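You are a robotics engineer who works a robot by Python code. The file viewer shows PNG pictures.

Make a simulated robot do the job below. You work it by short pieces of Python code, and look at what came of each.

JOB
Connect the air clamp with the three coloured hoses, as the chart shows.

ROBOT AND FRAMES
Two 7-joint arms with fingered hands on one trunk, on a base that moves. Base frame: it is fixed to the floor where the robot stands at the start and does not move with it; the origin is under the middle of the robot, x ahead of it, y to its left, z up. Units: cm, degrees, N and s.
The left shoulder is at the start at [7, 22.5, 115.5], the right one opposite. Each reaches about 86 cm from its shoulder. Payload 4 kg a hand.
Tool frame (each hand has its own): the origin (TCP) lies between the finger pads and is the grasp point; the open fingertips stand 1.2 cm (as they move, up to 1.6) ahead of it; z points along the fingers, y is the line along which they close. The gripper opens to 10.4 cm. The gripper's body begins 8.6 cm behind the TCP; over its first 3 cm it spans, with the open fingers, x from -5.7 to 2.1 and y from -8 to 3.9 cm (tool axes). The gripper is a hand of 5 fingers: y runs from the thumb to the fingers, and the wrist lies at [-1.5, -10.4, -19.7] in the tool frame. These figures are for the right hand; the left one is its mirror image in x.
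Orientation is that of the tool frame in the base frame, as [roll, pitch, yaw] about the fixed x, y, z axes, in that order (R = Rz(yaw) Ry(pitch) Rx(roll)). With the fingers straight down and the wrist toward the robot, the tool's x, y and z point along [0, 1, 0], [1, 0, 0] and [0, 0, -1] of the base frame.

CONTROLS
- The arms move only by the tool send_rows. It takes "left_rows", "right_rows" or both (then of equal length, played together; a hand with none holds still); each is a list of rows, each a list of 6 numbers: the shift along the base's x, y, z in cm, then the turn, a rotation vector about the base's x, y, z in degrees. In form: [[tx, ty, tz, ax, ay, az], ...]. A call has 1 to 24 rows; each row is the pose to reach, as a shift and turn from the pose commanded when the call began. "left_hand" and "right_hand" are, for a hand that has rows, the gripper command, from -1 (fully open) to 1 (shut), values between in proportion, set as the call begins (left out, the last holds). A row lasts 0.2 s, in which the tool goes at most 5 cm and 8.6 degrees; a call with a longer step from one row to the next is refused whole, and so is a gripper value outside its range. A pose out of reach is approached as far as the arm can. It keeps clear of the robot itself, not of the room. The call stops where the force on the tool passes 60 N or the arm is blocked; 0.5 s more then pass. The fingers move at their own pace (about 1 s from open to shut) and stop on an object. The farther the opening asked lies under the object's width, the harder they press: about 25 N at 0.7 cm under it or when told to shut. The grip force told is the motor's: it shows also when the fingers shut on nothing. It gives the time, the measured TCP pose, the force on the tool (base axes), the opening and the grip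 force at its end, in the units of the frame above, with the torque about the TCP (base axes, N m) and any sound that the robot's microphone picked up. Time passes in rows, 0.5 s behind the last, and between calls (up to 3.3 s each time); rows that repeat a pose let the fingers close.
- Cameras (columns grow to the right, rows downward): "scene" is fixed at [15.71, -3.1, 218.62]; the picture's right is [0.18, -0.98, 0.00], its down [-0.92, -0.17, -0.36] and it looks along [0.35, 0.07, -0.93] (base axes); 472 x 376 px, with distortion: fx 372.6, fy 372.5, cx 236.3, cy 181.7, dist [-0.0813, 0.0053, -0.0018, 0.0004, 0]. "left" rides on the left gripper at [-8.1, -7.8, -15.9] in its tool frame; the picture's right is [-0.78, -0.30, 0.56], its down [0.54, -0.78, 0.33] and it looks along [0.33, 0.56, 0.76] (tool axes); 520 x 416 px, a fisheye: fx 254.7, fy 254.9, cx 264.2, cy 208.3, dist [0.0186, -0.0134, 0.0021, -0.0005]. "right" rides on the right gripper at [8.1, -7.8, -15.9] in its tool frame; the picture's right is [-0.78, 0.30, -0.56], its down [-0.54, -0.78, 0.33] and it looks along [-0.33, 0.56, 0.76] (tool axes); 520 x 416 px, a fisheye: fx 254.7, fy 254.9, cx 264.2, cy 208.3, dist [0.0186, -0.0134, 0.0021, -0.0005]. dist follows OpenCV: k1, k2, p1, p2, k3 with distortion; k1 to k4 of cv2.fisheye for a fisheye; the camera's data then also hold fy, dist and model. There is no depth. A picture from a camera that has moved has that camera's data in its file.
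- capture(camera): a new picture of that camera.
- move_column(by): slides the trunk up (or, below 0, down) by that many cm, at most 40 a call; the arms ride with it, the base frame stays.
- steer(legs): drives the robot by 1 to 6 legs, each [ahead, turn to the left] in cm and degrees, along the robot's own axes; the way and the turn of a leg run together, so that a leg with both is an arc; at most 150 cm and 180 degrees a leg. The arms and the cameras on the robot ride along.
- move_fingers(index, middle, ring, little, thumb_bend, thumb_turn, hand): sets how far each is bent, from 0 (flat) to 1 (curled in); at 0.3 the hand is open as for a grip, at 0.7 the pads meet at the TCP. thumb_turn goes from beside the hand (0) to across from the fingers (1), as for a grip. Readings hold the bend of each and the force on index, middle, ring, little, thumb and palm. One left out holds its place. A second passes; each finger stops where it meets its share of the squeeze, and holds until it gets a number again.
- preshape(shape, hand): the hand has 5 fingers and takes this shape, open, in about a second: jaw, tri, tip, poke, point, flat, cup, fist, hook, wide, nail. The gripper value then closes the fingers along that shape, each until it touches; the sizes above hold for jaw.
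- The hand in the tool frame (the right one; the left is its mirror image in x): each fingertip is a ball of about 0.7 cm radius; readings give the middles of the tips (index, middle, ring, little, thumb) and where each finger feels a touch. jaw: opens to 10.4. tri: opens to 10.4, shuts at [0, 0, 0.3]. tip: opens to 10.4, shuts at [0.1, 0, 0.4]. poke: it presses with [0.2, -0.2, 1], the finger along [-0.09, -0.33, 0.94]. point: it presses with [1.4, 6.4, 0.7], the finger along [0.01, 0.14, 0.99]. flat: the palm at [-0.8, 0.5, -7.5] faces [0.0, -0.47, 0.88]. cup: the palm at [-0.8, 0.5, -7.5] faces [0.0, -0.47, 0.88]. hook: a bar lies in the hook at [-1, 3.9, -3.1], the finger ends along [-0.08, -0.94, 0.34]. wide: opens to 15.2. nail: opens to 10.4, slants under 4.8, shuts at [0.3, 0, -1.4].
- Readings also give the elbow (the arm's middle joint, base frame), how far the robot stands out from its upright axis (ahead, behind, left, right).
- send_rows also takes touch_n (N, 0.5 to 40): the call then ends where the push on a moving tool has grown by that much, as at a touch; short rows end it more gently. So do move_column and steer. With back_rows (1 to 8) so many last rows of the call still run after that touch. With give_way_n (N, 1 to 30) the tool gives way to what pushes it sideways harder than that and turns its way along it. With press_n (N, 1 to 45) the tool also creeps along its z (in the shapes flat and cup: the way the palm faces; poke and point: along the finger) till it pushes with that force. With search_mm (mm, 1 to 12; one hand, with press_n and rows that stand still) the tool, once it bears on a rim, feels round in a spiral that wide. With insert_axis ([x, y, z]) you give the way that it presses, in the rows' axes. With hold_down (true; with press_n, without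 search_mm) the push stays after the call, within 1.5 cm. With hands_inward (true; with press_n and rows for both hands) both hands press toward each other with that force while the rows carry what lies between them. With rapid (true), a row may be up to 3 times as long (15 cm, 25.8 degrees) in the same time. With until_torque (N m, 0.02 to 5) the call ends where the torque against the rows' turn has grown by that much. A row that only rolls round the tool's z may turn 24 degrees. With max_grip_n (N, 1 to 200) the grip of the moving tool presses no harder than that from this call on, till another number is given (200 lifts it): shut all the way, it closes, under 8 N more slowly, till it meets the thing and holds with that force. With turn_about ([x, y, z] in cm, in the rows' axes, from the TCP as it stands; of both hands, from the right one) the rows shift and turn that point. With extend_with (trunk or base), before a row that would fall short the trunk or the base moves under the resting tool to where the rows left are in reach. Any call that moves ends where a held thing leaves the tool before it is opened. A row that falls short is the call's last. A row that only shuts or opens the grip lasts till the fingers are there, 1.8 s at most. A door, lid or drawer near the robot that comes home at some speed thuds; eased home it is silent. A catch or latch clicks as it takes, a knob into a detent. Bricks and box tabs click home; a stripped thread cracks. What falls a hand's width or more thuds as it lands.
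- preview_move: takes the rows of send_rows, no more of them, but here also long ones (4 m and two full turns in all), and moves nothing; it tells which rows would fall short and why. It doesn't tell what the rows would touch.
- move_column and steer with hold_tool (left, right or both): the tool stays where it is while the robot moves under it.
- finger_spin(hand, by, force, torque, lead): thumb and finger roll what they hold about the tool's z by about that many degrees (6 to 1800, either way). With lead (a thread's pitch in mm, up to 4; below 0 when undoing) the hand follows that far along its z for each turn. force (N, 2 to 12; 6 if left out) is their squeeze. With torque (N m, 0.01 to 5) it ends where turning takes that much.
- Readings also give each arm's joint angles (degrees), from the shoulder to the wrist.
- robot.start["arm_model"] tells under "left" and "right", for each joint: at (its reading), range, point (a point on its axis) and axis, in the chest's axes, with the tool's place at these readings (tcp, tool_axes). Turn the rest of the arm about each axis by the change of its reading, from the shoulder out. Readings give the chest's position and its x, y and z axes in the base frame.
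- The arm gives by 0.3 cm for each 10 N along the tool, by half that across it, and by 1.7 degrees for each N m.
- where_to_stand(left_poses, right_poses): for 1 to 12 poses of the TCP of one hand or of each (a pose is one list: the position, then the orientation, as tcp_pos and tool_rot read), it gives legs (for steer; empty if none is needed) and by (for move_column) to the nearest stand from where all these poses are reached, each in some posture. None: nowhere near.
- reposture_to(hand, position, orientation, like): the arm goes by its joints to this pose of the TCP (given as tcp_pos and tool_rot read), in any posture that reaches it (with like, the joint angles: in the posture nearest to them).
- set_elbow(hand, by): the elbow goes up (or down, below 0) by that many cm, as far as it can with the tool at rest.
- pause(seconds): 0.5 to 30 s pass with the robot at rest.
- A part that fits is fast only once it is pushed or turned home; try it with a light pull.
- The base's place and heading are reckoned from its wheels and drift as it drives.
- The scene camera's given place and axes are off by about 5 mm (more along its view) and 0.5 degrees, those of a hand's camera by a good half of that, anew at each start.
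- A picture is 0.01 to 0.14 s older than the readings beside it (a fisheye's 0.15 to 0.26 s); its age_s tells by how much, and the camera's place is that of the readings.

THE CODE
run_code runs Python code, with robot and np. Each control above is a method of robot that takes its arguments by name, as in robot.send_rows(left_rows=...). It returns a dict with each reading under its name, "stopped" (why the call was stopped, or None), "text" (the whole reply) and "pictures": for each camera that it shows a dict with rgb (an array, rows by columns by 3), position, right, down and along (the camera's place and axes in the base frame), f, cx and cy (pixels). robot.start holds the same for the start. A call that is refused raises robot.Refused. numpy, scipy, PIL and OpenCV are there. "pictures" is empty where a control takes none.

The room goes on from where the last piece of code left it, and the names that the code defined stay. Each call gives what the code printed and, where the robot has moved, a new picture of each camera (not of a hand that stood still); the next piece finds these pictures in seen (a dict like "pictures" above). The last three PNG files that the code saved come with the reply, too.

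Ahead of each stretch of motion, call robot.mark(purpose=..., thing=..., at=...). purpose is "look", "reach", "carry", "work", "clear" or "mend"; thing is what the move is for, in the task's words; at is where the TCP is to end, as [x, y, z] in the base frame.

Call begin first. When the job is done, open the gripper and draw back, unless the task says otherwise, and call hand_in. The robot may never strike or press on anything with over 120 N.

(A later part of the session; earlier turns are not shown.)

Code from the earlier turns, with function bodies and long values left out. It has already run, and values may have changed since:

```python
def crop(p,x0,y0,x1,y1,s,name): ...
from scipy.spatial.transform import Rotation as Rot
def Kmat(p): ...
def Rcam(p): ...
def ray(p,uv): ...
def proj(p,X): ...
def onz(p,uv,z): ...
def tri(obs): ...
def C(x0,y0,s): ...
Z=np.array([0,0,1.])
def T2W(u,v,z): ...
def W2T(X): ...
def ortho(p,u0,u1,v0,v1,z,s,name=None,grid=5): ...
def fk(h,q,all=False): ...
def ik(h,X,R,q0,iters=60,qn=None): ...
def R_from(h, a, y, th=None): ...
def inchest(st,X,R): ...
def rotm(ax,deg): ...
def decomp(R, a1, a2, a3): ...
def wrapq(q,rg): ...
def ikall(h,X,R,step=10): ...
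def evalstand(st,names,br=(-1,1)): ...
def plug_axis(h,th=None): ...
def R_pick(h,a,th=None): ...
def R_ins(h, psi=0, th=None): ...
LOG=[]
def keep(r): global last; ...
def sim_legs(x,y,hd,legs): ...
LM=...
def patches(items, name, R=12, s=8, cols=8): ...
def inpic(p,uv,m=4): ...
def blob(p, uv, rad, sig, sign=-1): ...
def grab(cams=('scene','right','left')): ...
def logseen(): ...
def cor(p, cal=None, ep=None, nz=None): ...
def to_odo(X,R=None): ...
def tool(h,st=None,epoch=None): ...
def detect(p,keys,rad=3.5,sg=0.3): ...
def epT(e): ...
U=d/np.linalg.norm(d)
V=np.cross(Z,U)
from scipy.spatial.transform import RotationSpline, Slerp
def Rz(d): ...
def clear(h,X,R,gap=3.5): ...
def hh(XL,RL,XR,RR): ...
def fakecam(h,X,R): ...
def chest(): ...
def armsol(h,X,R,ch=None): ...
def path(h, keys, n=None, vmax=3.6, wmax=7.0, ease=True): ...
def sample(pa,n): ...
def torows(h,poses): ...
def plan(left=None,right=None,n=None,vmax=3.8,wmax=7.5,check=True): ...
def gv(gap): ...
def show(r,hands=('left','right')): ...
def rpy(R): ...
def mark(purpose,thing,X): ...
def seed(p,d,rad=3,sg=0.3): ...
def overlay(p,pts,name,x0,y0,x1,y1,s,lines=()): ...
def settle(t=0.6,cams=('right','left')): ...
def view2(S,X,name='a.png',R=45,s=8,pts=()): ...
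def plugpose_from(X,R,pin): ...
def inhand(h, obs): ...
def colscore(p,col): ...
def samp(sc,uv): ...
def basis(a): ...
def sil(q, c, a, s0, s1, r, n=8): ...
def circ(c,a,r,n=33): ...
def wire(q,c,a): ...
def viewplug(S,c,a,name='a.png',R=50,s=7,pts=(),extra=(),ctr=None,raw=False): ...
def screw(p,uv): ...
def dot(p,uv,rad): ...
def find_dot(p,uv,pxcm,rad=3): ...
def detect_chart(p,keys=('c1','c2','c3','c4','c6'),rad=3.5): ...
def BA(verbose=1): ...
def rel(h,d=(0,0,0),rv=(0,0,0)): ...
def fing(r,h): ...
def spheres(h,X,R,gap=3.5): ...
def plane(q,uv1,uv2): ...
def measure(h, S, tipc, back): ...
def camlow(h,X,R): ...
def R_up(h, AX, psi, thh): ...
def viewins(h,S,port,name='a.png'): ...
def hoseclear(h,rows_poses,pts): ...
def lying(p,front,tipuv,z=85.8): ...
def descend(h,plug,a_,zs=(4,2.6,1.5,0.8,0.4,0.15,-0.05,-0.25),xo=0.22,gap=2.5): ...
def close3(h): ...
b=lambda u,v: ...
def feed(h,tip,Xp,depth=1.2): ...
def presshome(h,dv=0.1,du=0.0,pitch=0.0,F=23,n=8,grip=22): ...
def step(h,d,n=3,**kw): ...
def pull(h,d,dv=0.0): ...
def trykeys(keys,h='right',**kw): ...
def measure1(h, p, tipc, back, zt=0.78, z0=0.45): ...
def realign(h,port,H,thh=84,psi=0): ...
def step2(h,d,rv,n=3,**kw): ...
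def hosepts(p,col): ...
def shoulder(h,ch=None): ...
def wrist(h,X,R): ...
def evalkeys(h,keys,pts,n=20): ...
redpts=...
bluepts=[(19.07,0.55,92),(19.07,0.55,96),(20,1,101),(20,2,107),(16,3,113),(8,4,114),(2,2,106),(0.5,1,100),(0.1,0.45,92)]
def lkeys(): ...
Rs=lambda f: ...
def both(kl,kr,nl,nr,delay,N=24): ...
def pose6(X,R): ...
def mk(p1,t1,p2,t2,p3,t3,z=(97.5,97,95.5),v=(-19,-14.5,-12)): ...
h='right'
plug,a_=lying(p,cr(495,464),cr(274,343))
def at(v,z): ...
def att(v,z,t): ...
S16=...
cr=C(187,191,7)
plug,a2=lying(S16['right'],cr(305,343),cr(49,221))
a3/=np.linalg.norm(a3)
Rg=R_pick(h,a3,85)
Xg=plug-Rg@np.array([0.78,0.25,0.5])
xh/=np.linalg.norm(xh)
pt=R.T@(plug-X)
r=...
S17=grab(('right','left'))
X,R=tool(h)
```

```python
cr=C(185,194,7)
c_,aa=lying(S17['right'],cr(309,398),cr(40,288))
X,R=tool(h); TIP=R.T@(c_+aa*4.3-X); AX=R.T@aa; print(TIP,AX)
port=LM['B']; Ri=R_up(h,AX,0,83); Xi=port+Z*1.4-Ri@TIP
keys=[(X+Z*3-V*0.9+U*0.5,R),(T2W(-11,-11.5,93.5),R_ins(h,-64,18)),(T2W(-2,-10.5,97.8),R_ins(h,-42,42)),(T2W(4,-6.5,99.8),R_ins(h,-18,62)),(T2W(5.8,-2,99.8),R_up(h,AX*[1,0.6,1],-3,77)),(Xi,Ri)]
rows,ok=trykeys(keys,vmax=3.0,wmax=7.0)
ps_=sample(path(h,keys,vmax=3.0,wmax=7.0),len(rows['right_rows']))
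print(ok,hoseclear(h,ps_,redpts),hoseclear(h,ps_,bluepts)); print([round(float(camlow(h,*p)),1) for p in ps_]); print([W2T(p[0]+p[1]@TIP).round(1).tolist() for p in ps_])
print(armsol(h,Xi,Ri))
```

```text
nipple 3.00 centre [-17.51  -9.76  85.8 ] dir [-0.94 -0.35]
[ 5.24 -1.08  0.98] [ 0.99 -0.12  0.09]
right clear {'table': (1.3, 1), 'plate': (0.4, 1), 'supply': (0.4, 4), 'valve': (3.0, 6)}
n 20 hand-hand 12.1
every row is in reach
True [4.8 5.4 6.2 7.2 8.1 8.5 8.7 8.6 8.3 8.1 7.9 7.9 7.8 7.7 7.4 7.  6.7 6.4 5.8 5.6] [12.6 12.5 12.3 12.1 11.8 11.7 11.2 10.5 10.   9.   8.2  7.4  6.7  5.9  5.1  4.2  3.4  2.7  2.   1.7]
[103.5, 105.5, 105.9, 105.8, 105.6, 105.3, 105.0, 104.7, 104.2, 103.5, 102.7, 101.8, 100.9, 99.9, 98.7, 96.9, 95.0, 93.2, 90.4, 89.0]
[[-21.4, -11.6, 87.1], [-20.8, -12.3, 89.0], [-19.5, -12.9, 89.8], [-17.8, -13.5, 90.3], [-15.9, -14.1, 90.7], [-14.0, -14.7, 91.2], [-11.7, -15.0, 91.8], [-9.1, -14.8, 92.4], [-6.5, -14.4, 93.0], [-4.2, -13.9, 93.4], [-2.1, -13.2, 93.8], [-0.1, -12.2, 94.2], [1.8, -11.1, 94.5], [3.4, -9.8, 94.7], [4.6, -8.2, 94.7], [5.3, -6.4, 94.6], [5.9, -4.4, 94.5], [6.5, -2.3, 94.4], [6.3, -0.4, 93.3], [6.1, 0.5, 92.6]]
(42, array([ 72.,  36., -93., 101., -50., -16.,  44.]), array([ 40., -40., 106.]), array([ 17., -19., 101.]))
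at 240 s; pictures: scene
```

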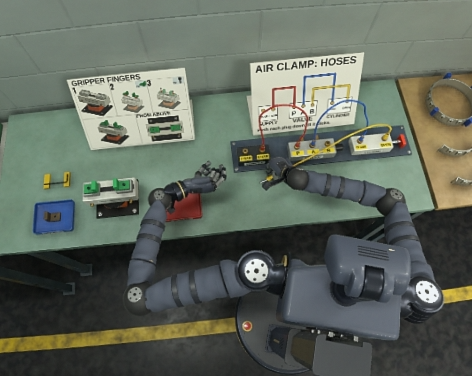

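```python
if ok:
    mark('carry','yellow hose plug to port B',Xi)
    r=keep(robot.send_rows(**rows)); show(r,[h]); fing(r,h)
    S18=settle(0.8)
    it=detect_chart(S18['right'],('c3','c4','c6'))+detect_chart(S18['left'],('c1','c2'))
    print([(i[2],(np.array(i[3][0])-i[3][1]).round(1)) for i in it])
    BA(1); viewins(h,S18,LM['B']); crop(S18['left'],0,0,520,416,2,'b.png')
```

```text
t 244.6 stopped: None
right T [ 5.87  0.06 97.87] F [0.2, 0.3, 0.7] M [0.0, 0.01, 0.0] gap 0.6 grip 13.8 ff [7.1, 4.5, 0.1, 0.0, 12.6, 0.0] 
   tips [0.91, 1.0, 0.52] [-0.08, -1.34, 0.23] q [63.4, 35.9, -81.7, 101.7, -33.4, -10.7, 21.3] elbow [ 38. -42. 102.]
>> right joints allow a turn about the tool's z of: [60.0, -120.0]
>> stops so far: 1, the hardest at 65 N
   tips [[0.91, 1.0, 0.52], [-0.87, 0.91, 0.34], [-0.08, -1.34, 0.23]] touch [[0.72, 0.62, 0.66], [-0.9, 0.51, 0.4], [-0.05, -0.8, 0.47]] ff [7.1, 4.5, 0.1, 0.0, 12.6, 0.0] bend [0.66, 0.69, 1.0, 1.0, 0.66, 1.0]
[('183 c3', array([-0.5, -0.1])), ('183 c4', array([-0.5, -0.2])), ('183 c6', array([-0.5, -0.4])), ('184 c1', array([-0. , -0.2])), ('184 c2', array([-0.5,  0.4]))]
ep [ 0.52 -0.12 -0.36]
171 left 2 rms 0.32 max 0.42 c2 [ 0.01 -0.01 -0.    0.03  0.06 -0.02]
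183 right 3 rms 0.09 max 0.14 c6 [ 0.02  0.01  0.   -0.02  0.05 -0.01]
184 left 2 rms 0.29 max 0.33 c2 [ 0.01 -0.   -0.    0.01  0.03 -0.  ]
right 183 origin 155 199 scale 10
left 184 origin 268 112 scale 10
at 245 s; pictures: scene, right, a.png, b.png
```

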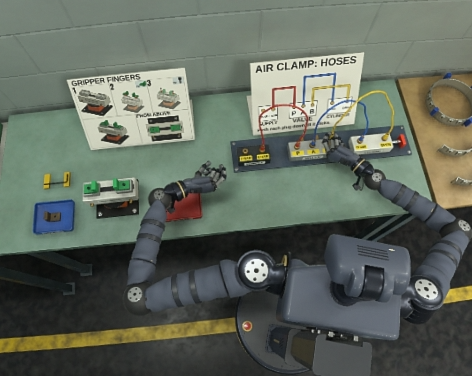

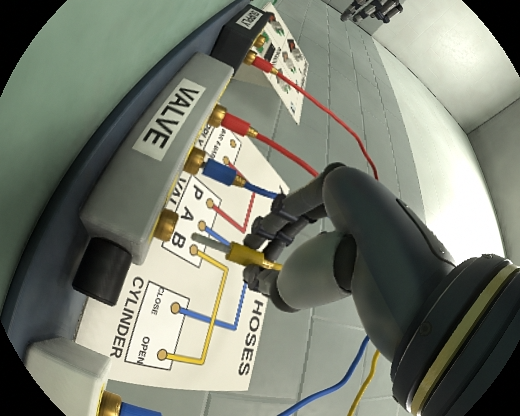

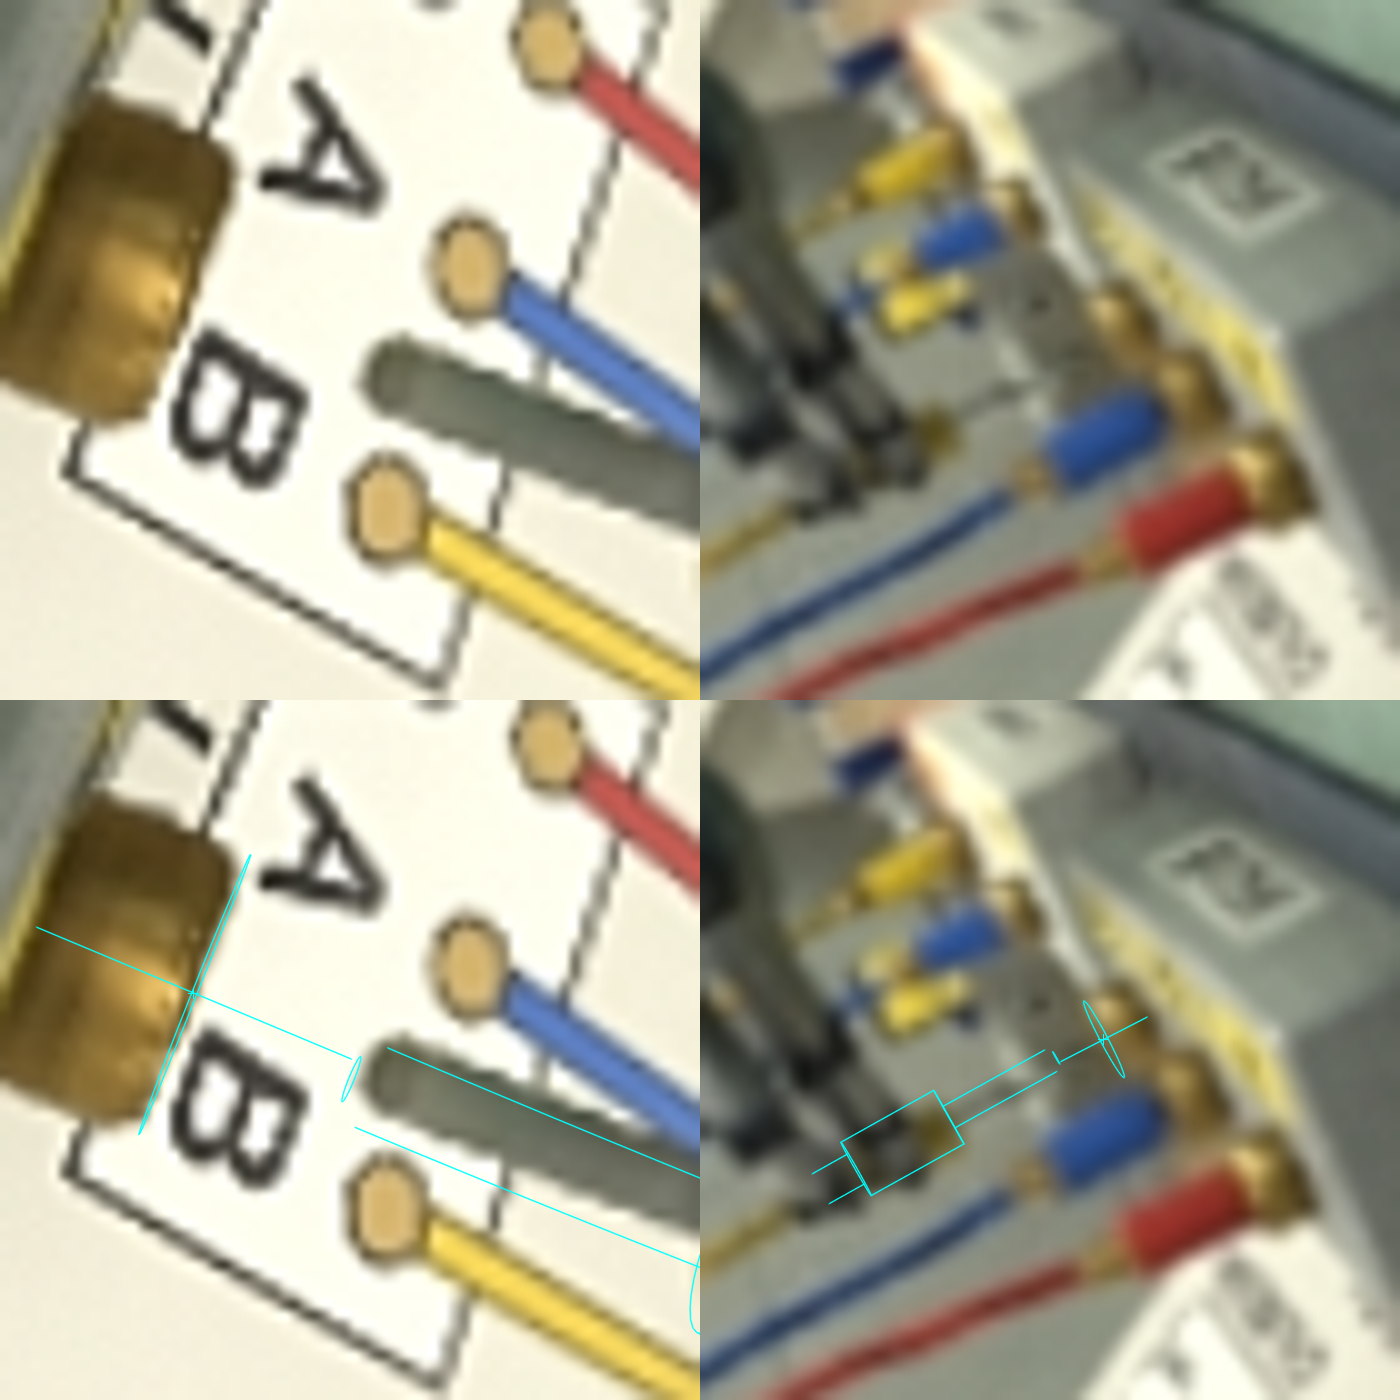

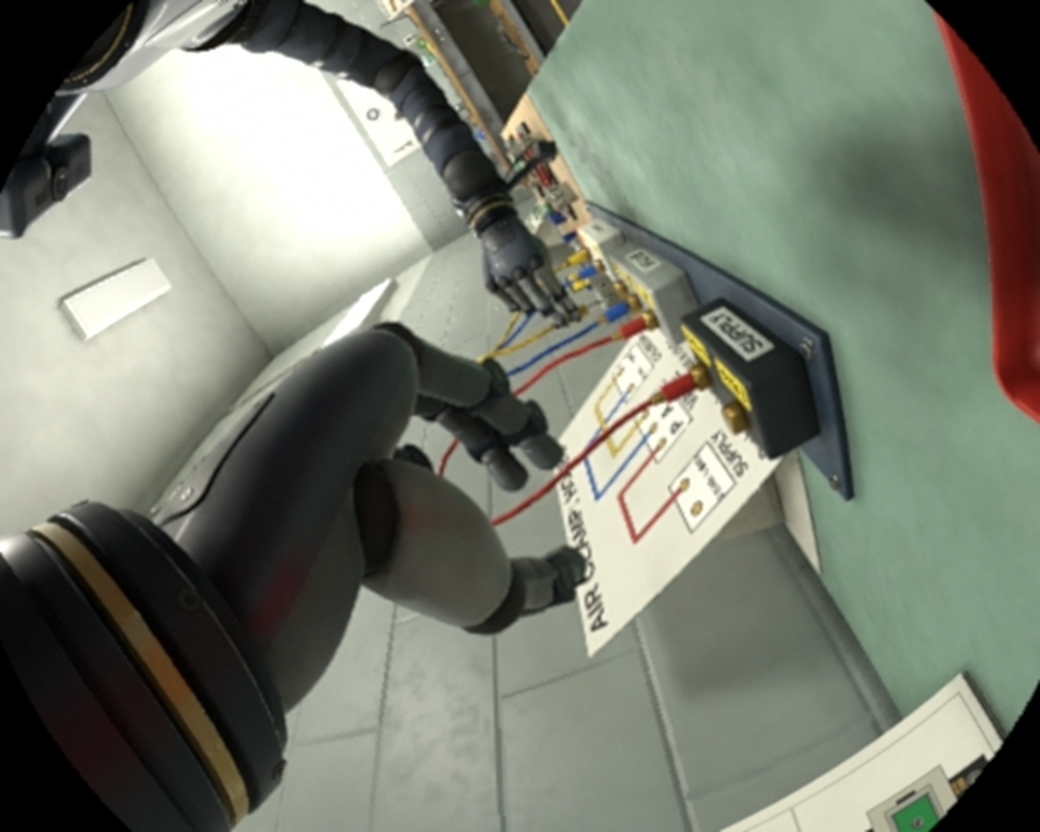

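```python
ims=[np.asarray(grab(('left',))['left']['rgb']).astype(float) for i in range(5)]
pm=dict(LOG[-1]); av=np.mean(ims,0); pm['rgb']=np.clip((av-50)*2.0,0,255)
crop(pm,283,130,323,165,28,'a.png')
cr=C(155,199,10); cl=C(268,112,10)
tip,ax_,T1,A1=measure(h,S18,{'right':cr(402,376),'left':cl(335,383)},{'right':cr(690,484),'left':cl(255,419)})
measure1(h,S18['right'],cr(402,376),cr(690,484),zt=0.9,z0=0.48)
Xp,e=tri([(cor(S18['right']),cr(188,290)),(cor(S18['left']),cl(402,338))]); print('port',W2T(Xp),e,W2T(LM['B']),'off',W2T(tip)-W2T(Xp))
```

```text
tip T [ 5.98  0.71 92.53] res [ 0.39  0.18  1.36 -0.54] lean (U,V) deg [-0.15  3.35] tool tip [ 5.14 -0.8   1.27] tool axis [ 0.98 -0.12  0.18] theta 79.9
tool tip [ 5.23 -0.93  0.96] axis [ 0.98 -0.16  0.09] tip T [ 6.11  0.39 92.47] lean [ 1.76 -1.58]
port [ 6.09  0.45 91.16] [ 0.07  0.03  0.23 -0.12] [ 6.09  0.49 91.2 ] off [-0.11  0.25  1.37]
at 245 s; pictures: a.png
```

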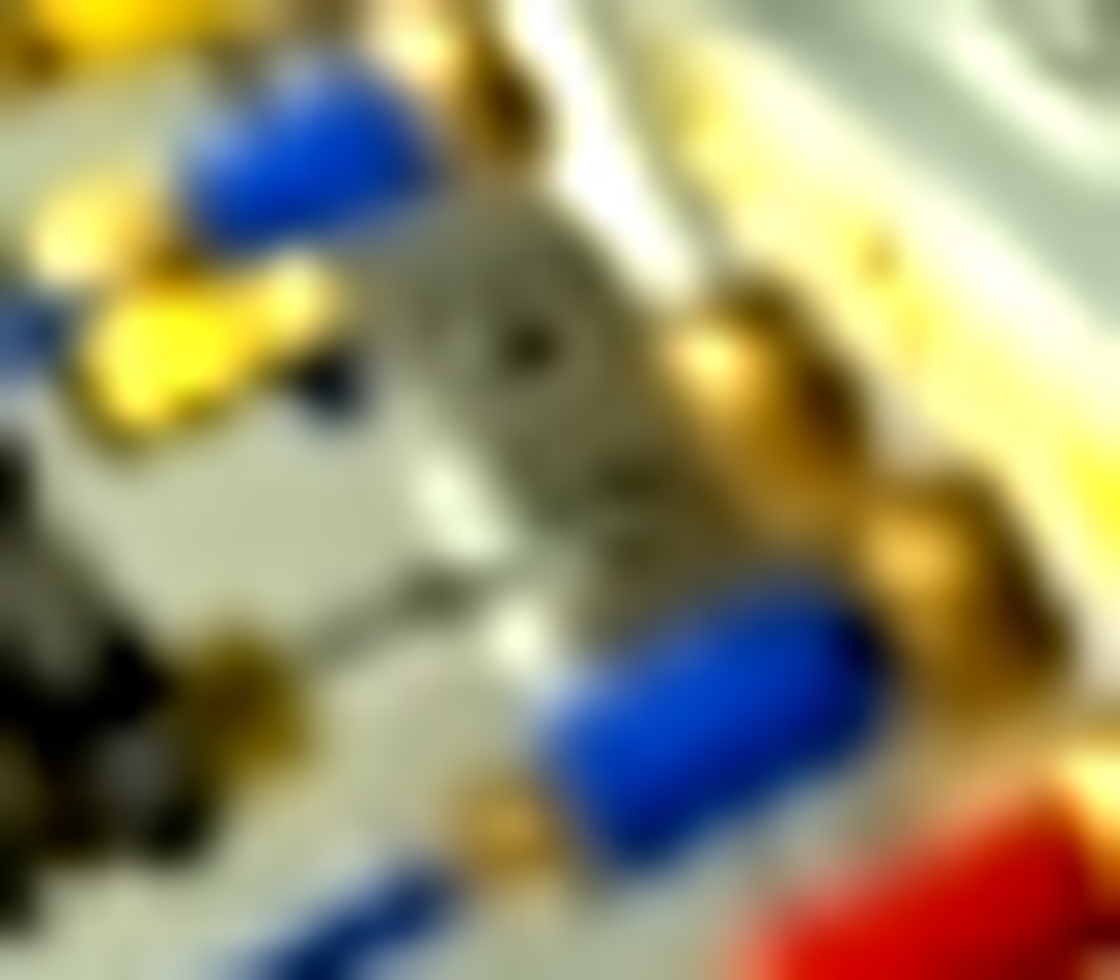

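```python
port=Xp.copy(); X,R=tool(h)
tip=port-U*0.05+V*0.09+Z*1.34; TIP=R.T@(tip-X); AX=np.array([0.985,-0.14,0.125]); AX/=np.linalg.norm(AX)
mark('work','yellow hose plug into port B',X-Z*4.4)
r=feed(h,tip,port,depth=1.9)
S3=settle(0.5)
viewins(h,S3,port)
```

```text
t 247.6 stopped: stopped in row 7 (right hand): the force on the tool changed by as much as was asked; the commanded pose now lies on the row's line, as far along as the tool got
right T [ 5.71 -0.11 95.32] F [0.0, -1.0, -2.0] M [-0.02, 0.0, -0.02] gap 0.58 grip 14.0 ff [6.7, 4.3, 0.0, 0.0, 12.9, 0.0] 
   tips [0.81, 0.95, 0.52] [-0.11, -1.38, 0.37] q [57.6, 34.6, -78.1, 99.9, -37.1, -9.0, 20.2] elbow [ 37. -43. 100.]
>> right joints allow a turn about the tool's z of: [60.0, -130.0]
>> stops so far: 1, the hardest at 65 N
>> stopped in row 7 (right hand): the force on the tool changed by as much as was asked; the commanded pose now lies on the row's line, as far along as the tool got
   tips [[0.81, 0.95, 0.52], [-0.87, 1.02, 0.38], [-0.11, -1.38, 0.37]] touch [[0.87, 0.5, 0.6], [-0.95, 0.49, 0.52], [-0.16, -0.83, 0.5]] ff [6.7, 4.3, 0.0, 0.0, 12.9, 0.0] bend [0.67, 0.68, 1.0, 1.0, 0.66, 1.0]
tip [-0.2  -0.07 -1.19] cam 86.21973028220728
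right 190 origin 184 215 scale 10
left 191 origin 268 112 scale 10
at 248 s; pictures: scene, right, a.png
```

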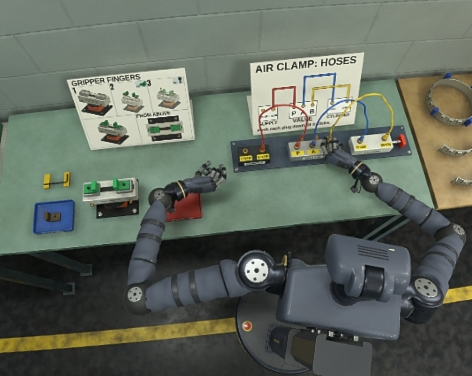

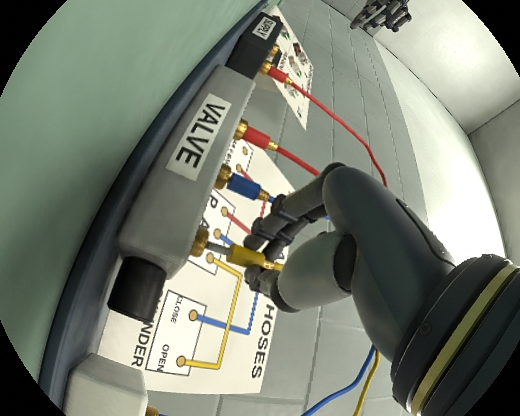

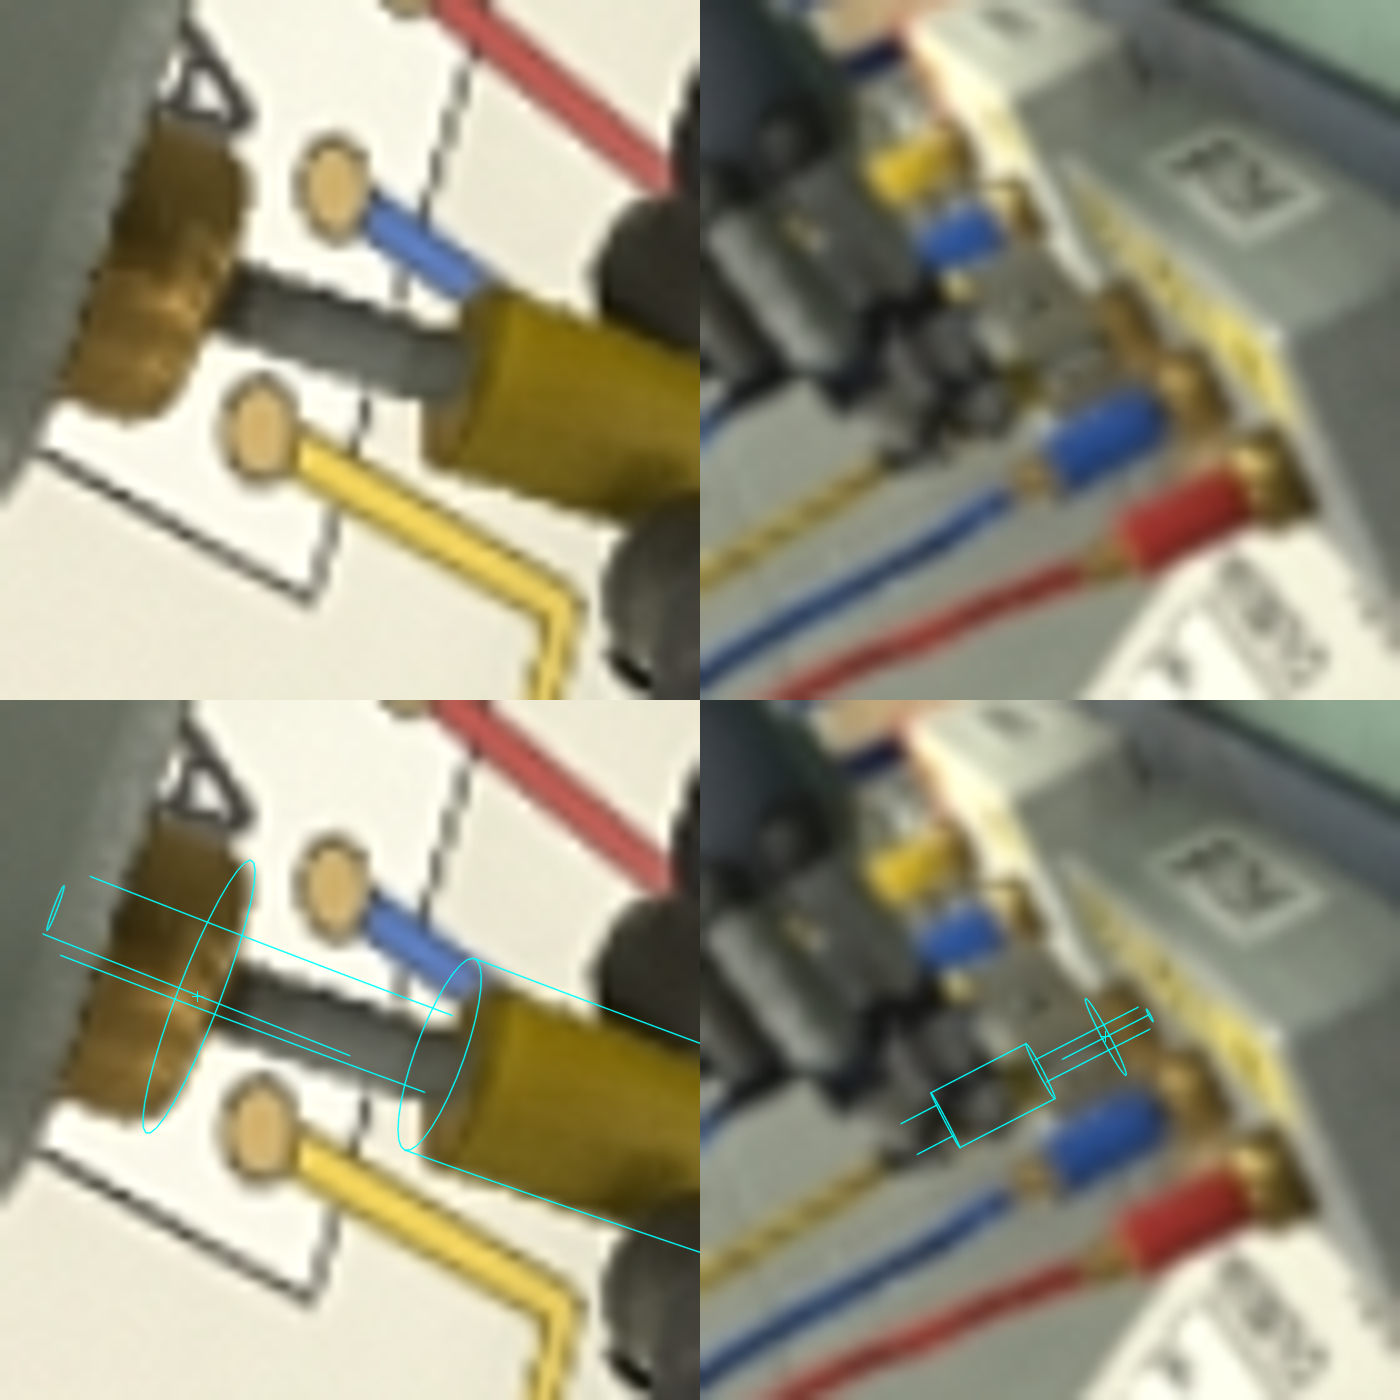

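```python
r=step2(h,-Z*2.2+U*0.3+V*0.05,-U*1.5-V*2.5,n=6,right_hand=1,max_grip_n=200)
S3=grab(('right','left'))
viewplug(S3,port+Z*1.9,-Z,R=35,s=10,raw=True,ctr=port+Z*1.8,pts=[port])
```

```text
t 250.3 stopped: None
right T [ 5.78 -0.62 93.45] F [-16.0, -8.1, 4.5] M [0.01, -0.13, -0.12] gap 0.12 grip 4.8 ff [0.1, 2.7, 0.0, 0.1, 16.6, 0.1] 
   tips [0.77, 0.23, 0.29] [-0.38, -0.63, 0.16] q [58.4, 35.0, -81.1, 99.4, -36.5, -9.1, 19.1] elbow [ 38. -43. 100.]
>> right joints allow a turn about the tool's z of: [60.0, -130.0]
>> stops so far: 1, the hardest at 65 N
   tips [[0.77, 0.23, 0.29], [-0.98, 0.74, 0.32], [-0.38, -0.63, 0.16]] touch [[-1.18, 0.55, 1.05], [-0.36, -0.58, 0.92]] ff [0.1, 2.7, 0.0, 0.1, 16.6, 0.1] bend [0.71, 0.69, 0.99, 1.0, 0.71, 1.0]
   mean F (U,V,Z) [  1.28 -12.68   8.82] camlow 85.12957415770532
right 192 origin 213 227 scale 10
left 193 origin 267 114 scale 10
at 250 s; pictures: scene, right, a.png
```

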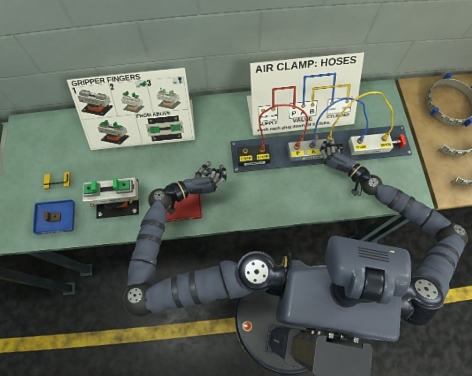

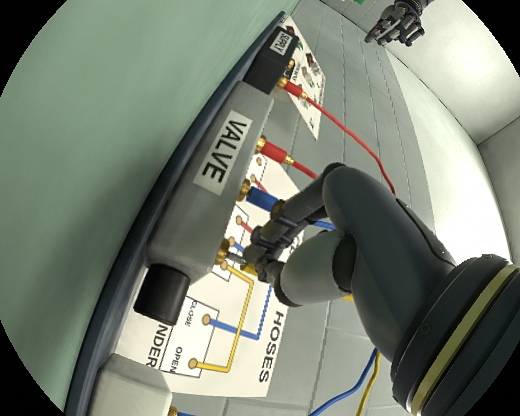

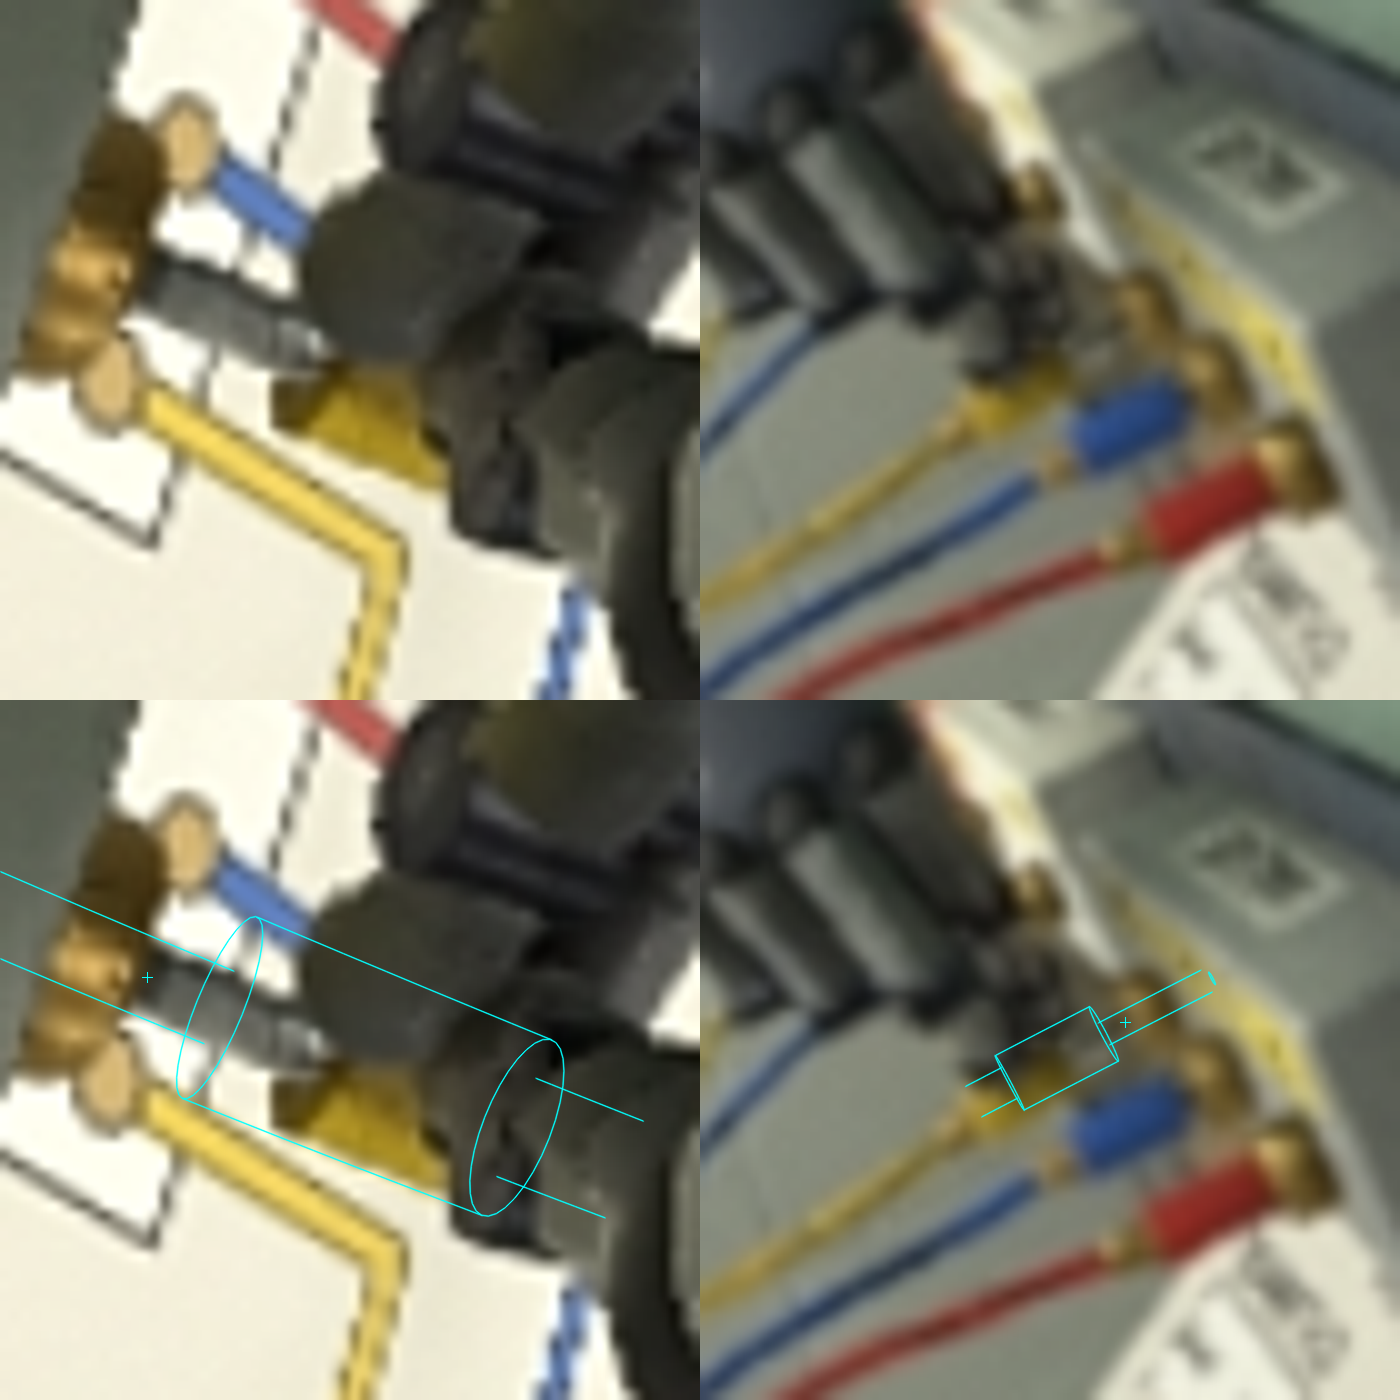

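```python
mark('mend','yellow hose plug in port B: grip it anew',port+Z*3.8)
r=keep(robot.send_rows(right_rows=[rel(h,-V*0.6),rel(h,-V*0.6),rel(h,-V*0.6+Z*0.3)],right_hand=gv(2.6))); show(r,[h]); fing(r,h)
S19=settle(0.6)
viewplug(S19,port+Z*2.8,-Z,R=35,s=10,raw=True,ctr=port+Z*2.0,pts=[port])
```

```text
t 251.3 stopped: None
right T [ 5.8  -0.47 93.44] F [0.4, -0.7, 1.2] M [0.0, -0.02, 0.0] gap 2.48 grip 0.2 ff [0.0, 0.0, 0.1, 0.1, 0.1, 0.1] 
   tips [0.91, 2.0, 0.38] [0.08, -2.11, 0.34] q [59.0, 35.3, -81.6, 99.8, -35.9, -9.6, 19.1] elbow [ 38. -42. 101.]
>> right joints allow a turn about the tool's z of: [60.0, -130.0]
>> stops so far: 1, the hardest at 65 N
   tips [[0.91, 2.0, 0.38], [-0.91, 1.97, 0.42], [0.08, -2.11, 0.34]] touch [] ff [0.0, 0.0, 0.1, 0.1, 0.1, 0.1] bend [0.6, 0.6, 0.95, 0.96, 0.6, 1.0]
right 194 origin 214 227 scale 10
left 195 origin 266 113 scale 10
at 252 s; pictures: scene, right, a.png
```

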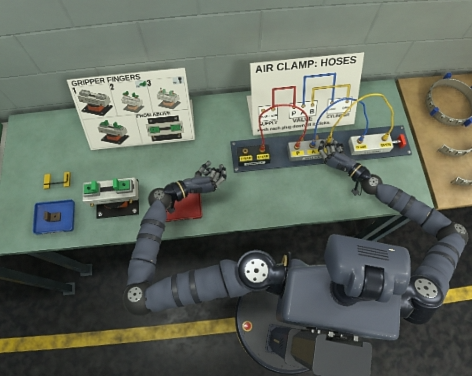

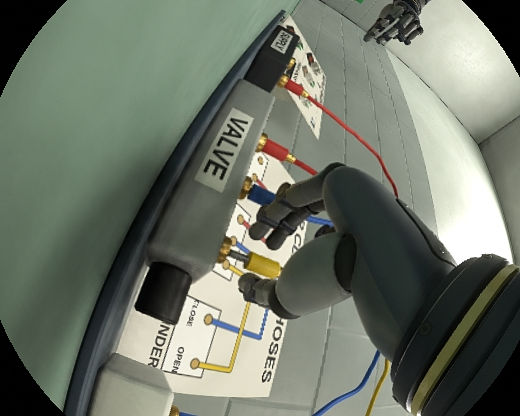

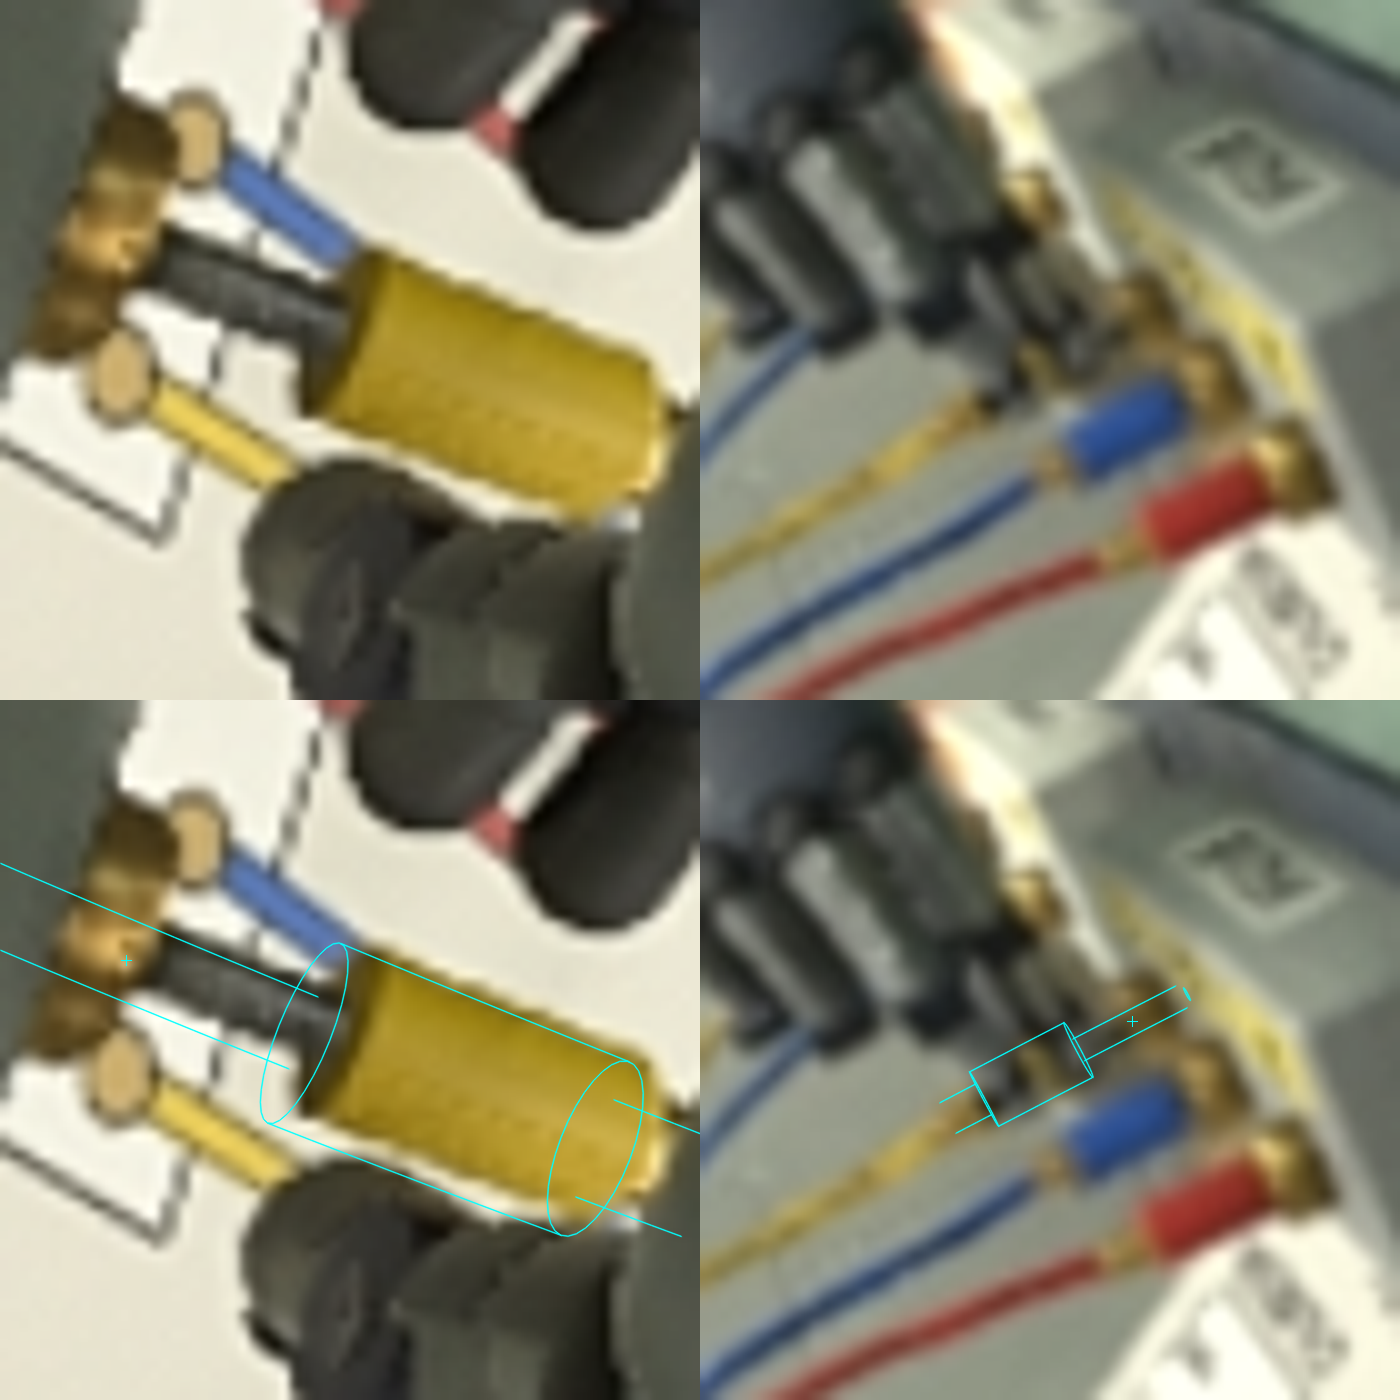

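```python
body=port+Z*3.05+V*0.03
Rn=R_up(h,np.array([1,0,0.1]),0,82.5); Xn=body-Rn@np.array([1.05,-0.03,0.22])
X,R=tool(h); sl=Slerp([0,1],Rot.from_matrix([R,Rn]))
r=keep(robot.send_rows(right_rows=torows(h,[(X+(Xn-X)*0.35,sl(0.4).as_matrix()),(X+(Xn-X)*0.75,sl(0.8).as_matrix()),(Xn,Rn)]))); show(r,[h]); fing(r,h)
S19=settle(0.6)
viewplug(S19,body,-Z,R=35,s=10,raw=True,ctr=port+Z*2.6,pts=[port])
X,R=tool(h); print('body in tool',R.T@(body-X),np.degrees(np.arccos(-R[2,2])),R.T@-Z)
```

```text
t 252.9 stopped: None
right T [ 6.14  0.25 95.24] F [-0.3, 0.4, 0.5] M [-0.04, 0.01, 0.02] gap 2.43 grip 0.1 ff [0.0, 0.0, 0.0, 0.0, 0.0, 0.0] 
   tips [0.91, 2.0, 0.38] [0.08, -2.11, 0.34] q [68.0, 35.5, -89.2, 100.3, -31.0, -12.3, 17.4] elbow [ 39. -41. 105.]
>> right joints allow a turn about the tool's z of: [70.0, -120.0]
>> stops so far: 1, the hardest at 65 N
   tips [[0.91, 2.0, 0.38], [-0.91, 1.97, 0.42], [0.08, -2.11, 0.34]] touch [] ff [0.0, 0.0, 0.0, 0.0, 0.0, 0.0] bend [0.6, 0.6, 0.95, 0.96, 0.61, 1.0]
right 196 origin 207 213 scale 10
left 197 origin 264 114 scale 10
body in tool [1.   0.03 0.36] 82.40420301764195 [ 0.99 -0.    0.13]
at 254 s; pictures: scene, right, a.png
```

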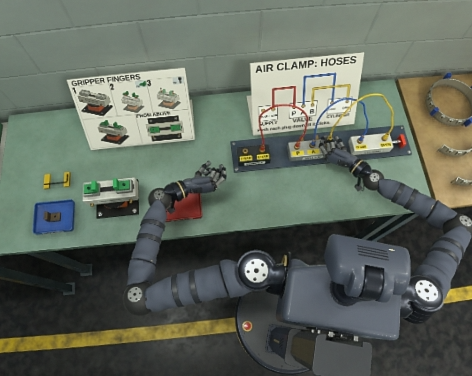

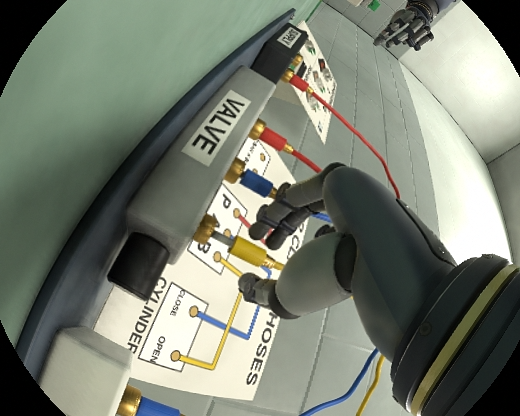

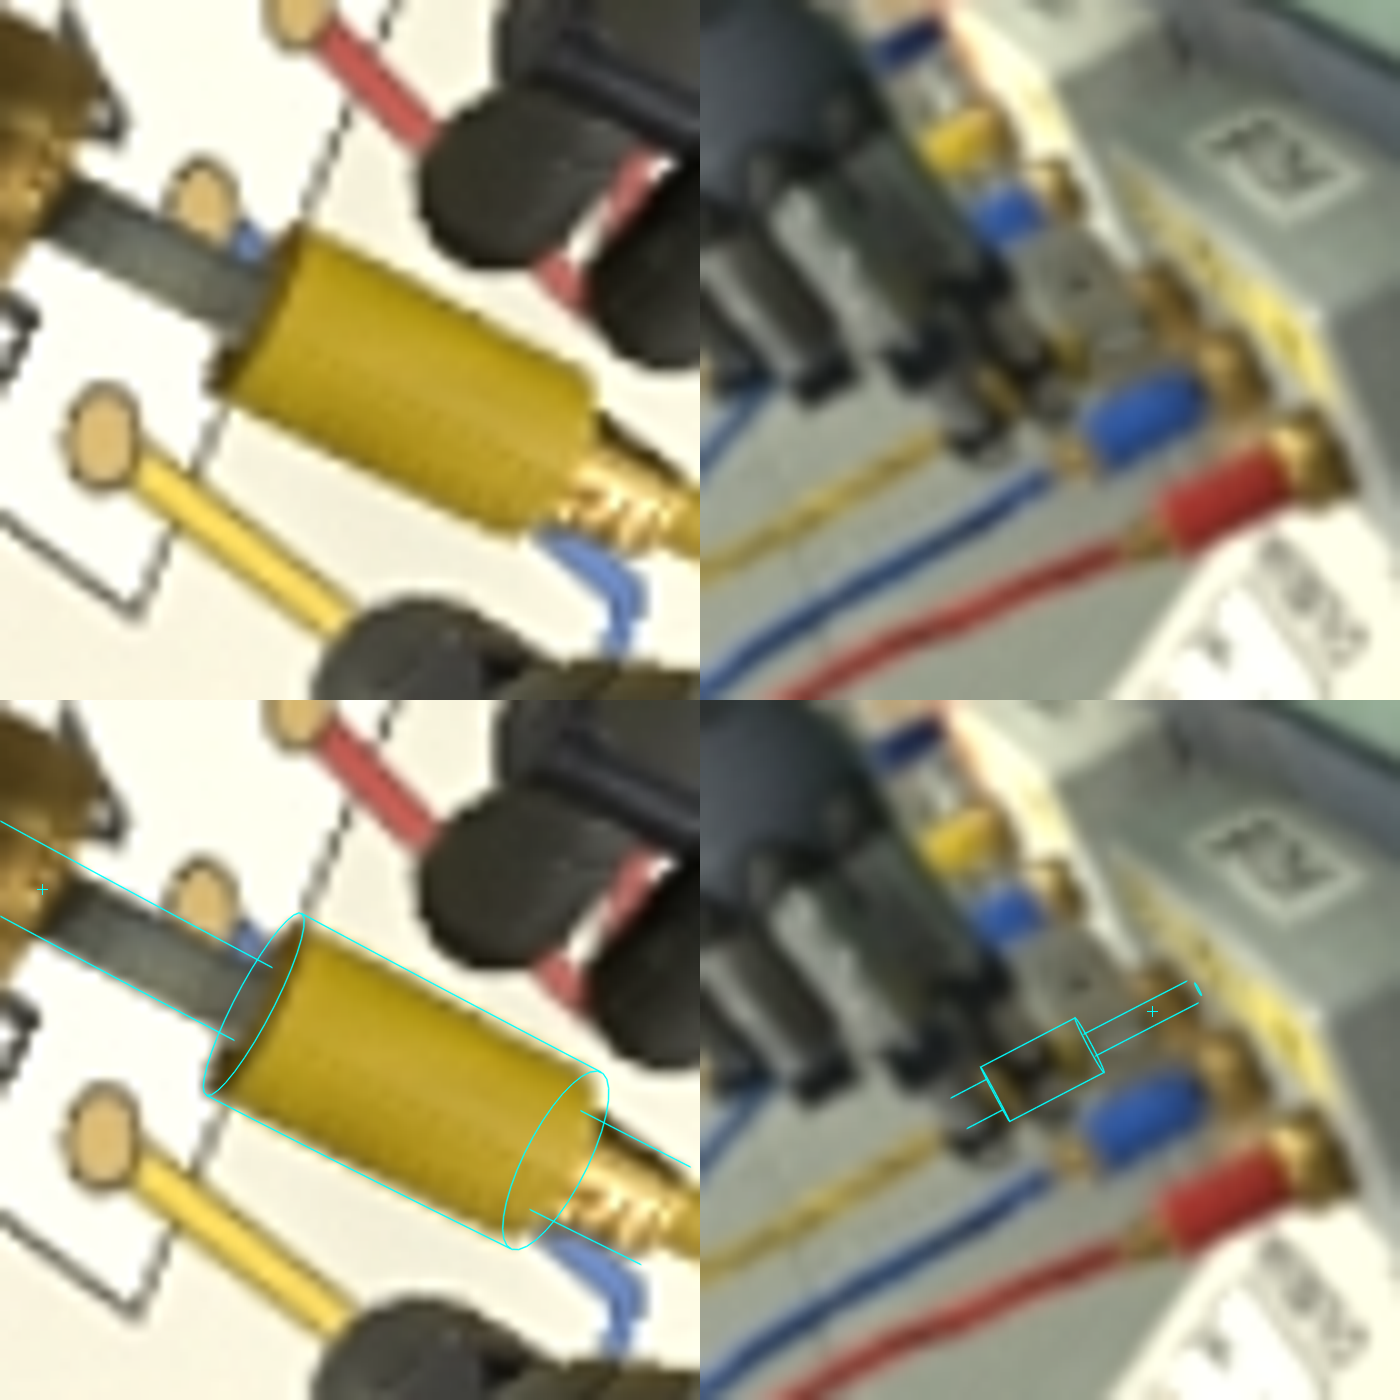

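```python
r=keep(robot.send_rows(right_rows=[rel(h,V*0.15+Z*0.03)]*4,right_hand=1,max_grip_n=14)); show(r,[h]); fing(r,h)
X,R=tool(h); print('body in tool',R.T@(body-X))
tips=np.array(r['right_fingertips'])
if tips[1][1]<tips[0][1]+0.02 and r['right_finger_gap']>0.5:
    mark('work','yellow hose plug into port B',X-Z*1.9)
    r=step2(h,-Z*1.6+V*0.05,U*0,n=4,right_hand=1,max_grip_n=200)
S3=grab(('right','left'))
viewplug(S3,port+Z*2.3,-Z,R=35,s=10,raw=True,ctr=port+Z*2.0,pts=[port])
```

```text
t 254.8 stopped: None
right T [ 6.1   0.39 95.24] F [-0.4, -0.2, -0.4] M [0.01, 0.02, 0.0] gap 0.68 grip 14.4 ff [7.2, 4.0, 0.0, 0.0, 11.1, 0.0] 
   tips [0.94, 1.21, 0.44] [-0.06, -1.16, 0.27] q [67.9, 35.4, -89.1, 100.0, -31.0, -12.1, 17.4] elbow [ 38. -41. 104.]
>> right joints allow a turn about the tool's z of: [70.0, -120.0]
>> stops so far: 1, the hardest at 65 N
   tips [[0.94, 1.21, 0.44], [-0.91, 0.96, 0.46], [-0.06, -1.16, 0.27]] touch [[0.92, 0.8, 0.46], [-0.83, 0.53, 0.27], [0.04, -0.76, 0.27]] ff [7.2, 4.0, 0.0, 0.0, 11.1, 0.0] bend [0.64, 0.68, 0.97, 0.98, 0.67, 1.0]
body in tool [1.01 0.   0.23]
t 256.1 stopped: None
right T [ 6.05  0.37 94.54] F [-2.6, 0.7, 9.8] M [0.07, 0.01, -0.02] gap 0.53 grip 25.4 ff [14.2, 16.6, 0.0, 0.1, 25.5, 0.1] 
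   tips [0.53, 1.22, 0.5] [-0.18, -1.16, 0.27] q [65.4, 34.7, -87.3, 98.7, -33.1, -11.4, 16.8] elbow [ 38. -41. 103.]
>> right joints allow a turn about the tool's z of: [70.0, -130.0]
>> stops so far: 1, the hardest at 65 N
   tips [[0.53, 1.22, 0.5], [-0.91, 0.96, 0.46], [-0.18, -1.16, 0.27]] touch [[0.47, 0.84, 0.36], [-0.7, 0.76, 0.33], [-0.27, -0.61, 0.11]] ff [14.2, 16.6, 0.0, 0.1, 25.5, 0.1] bend [0.65, 0.68, 1.0, 1.0, 0.67, 1.0]
   mean F (U,V,Z) [-0.21 -1.8  10.37] camlow 86.52363509158636
right 198 origin 210 213 scale 10
left 199 origin 266 114 scale 10
at 256 s; pictures: scene, right, a.png
```

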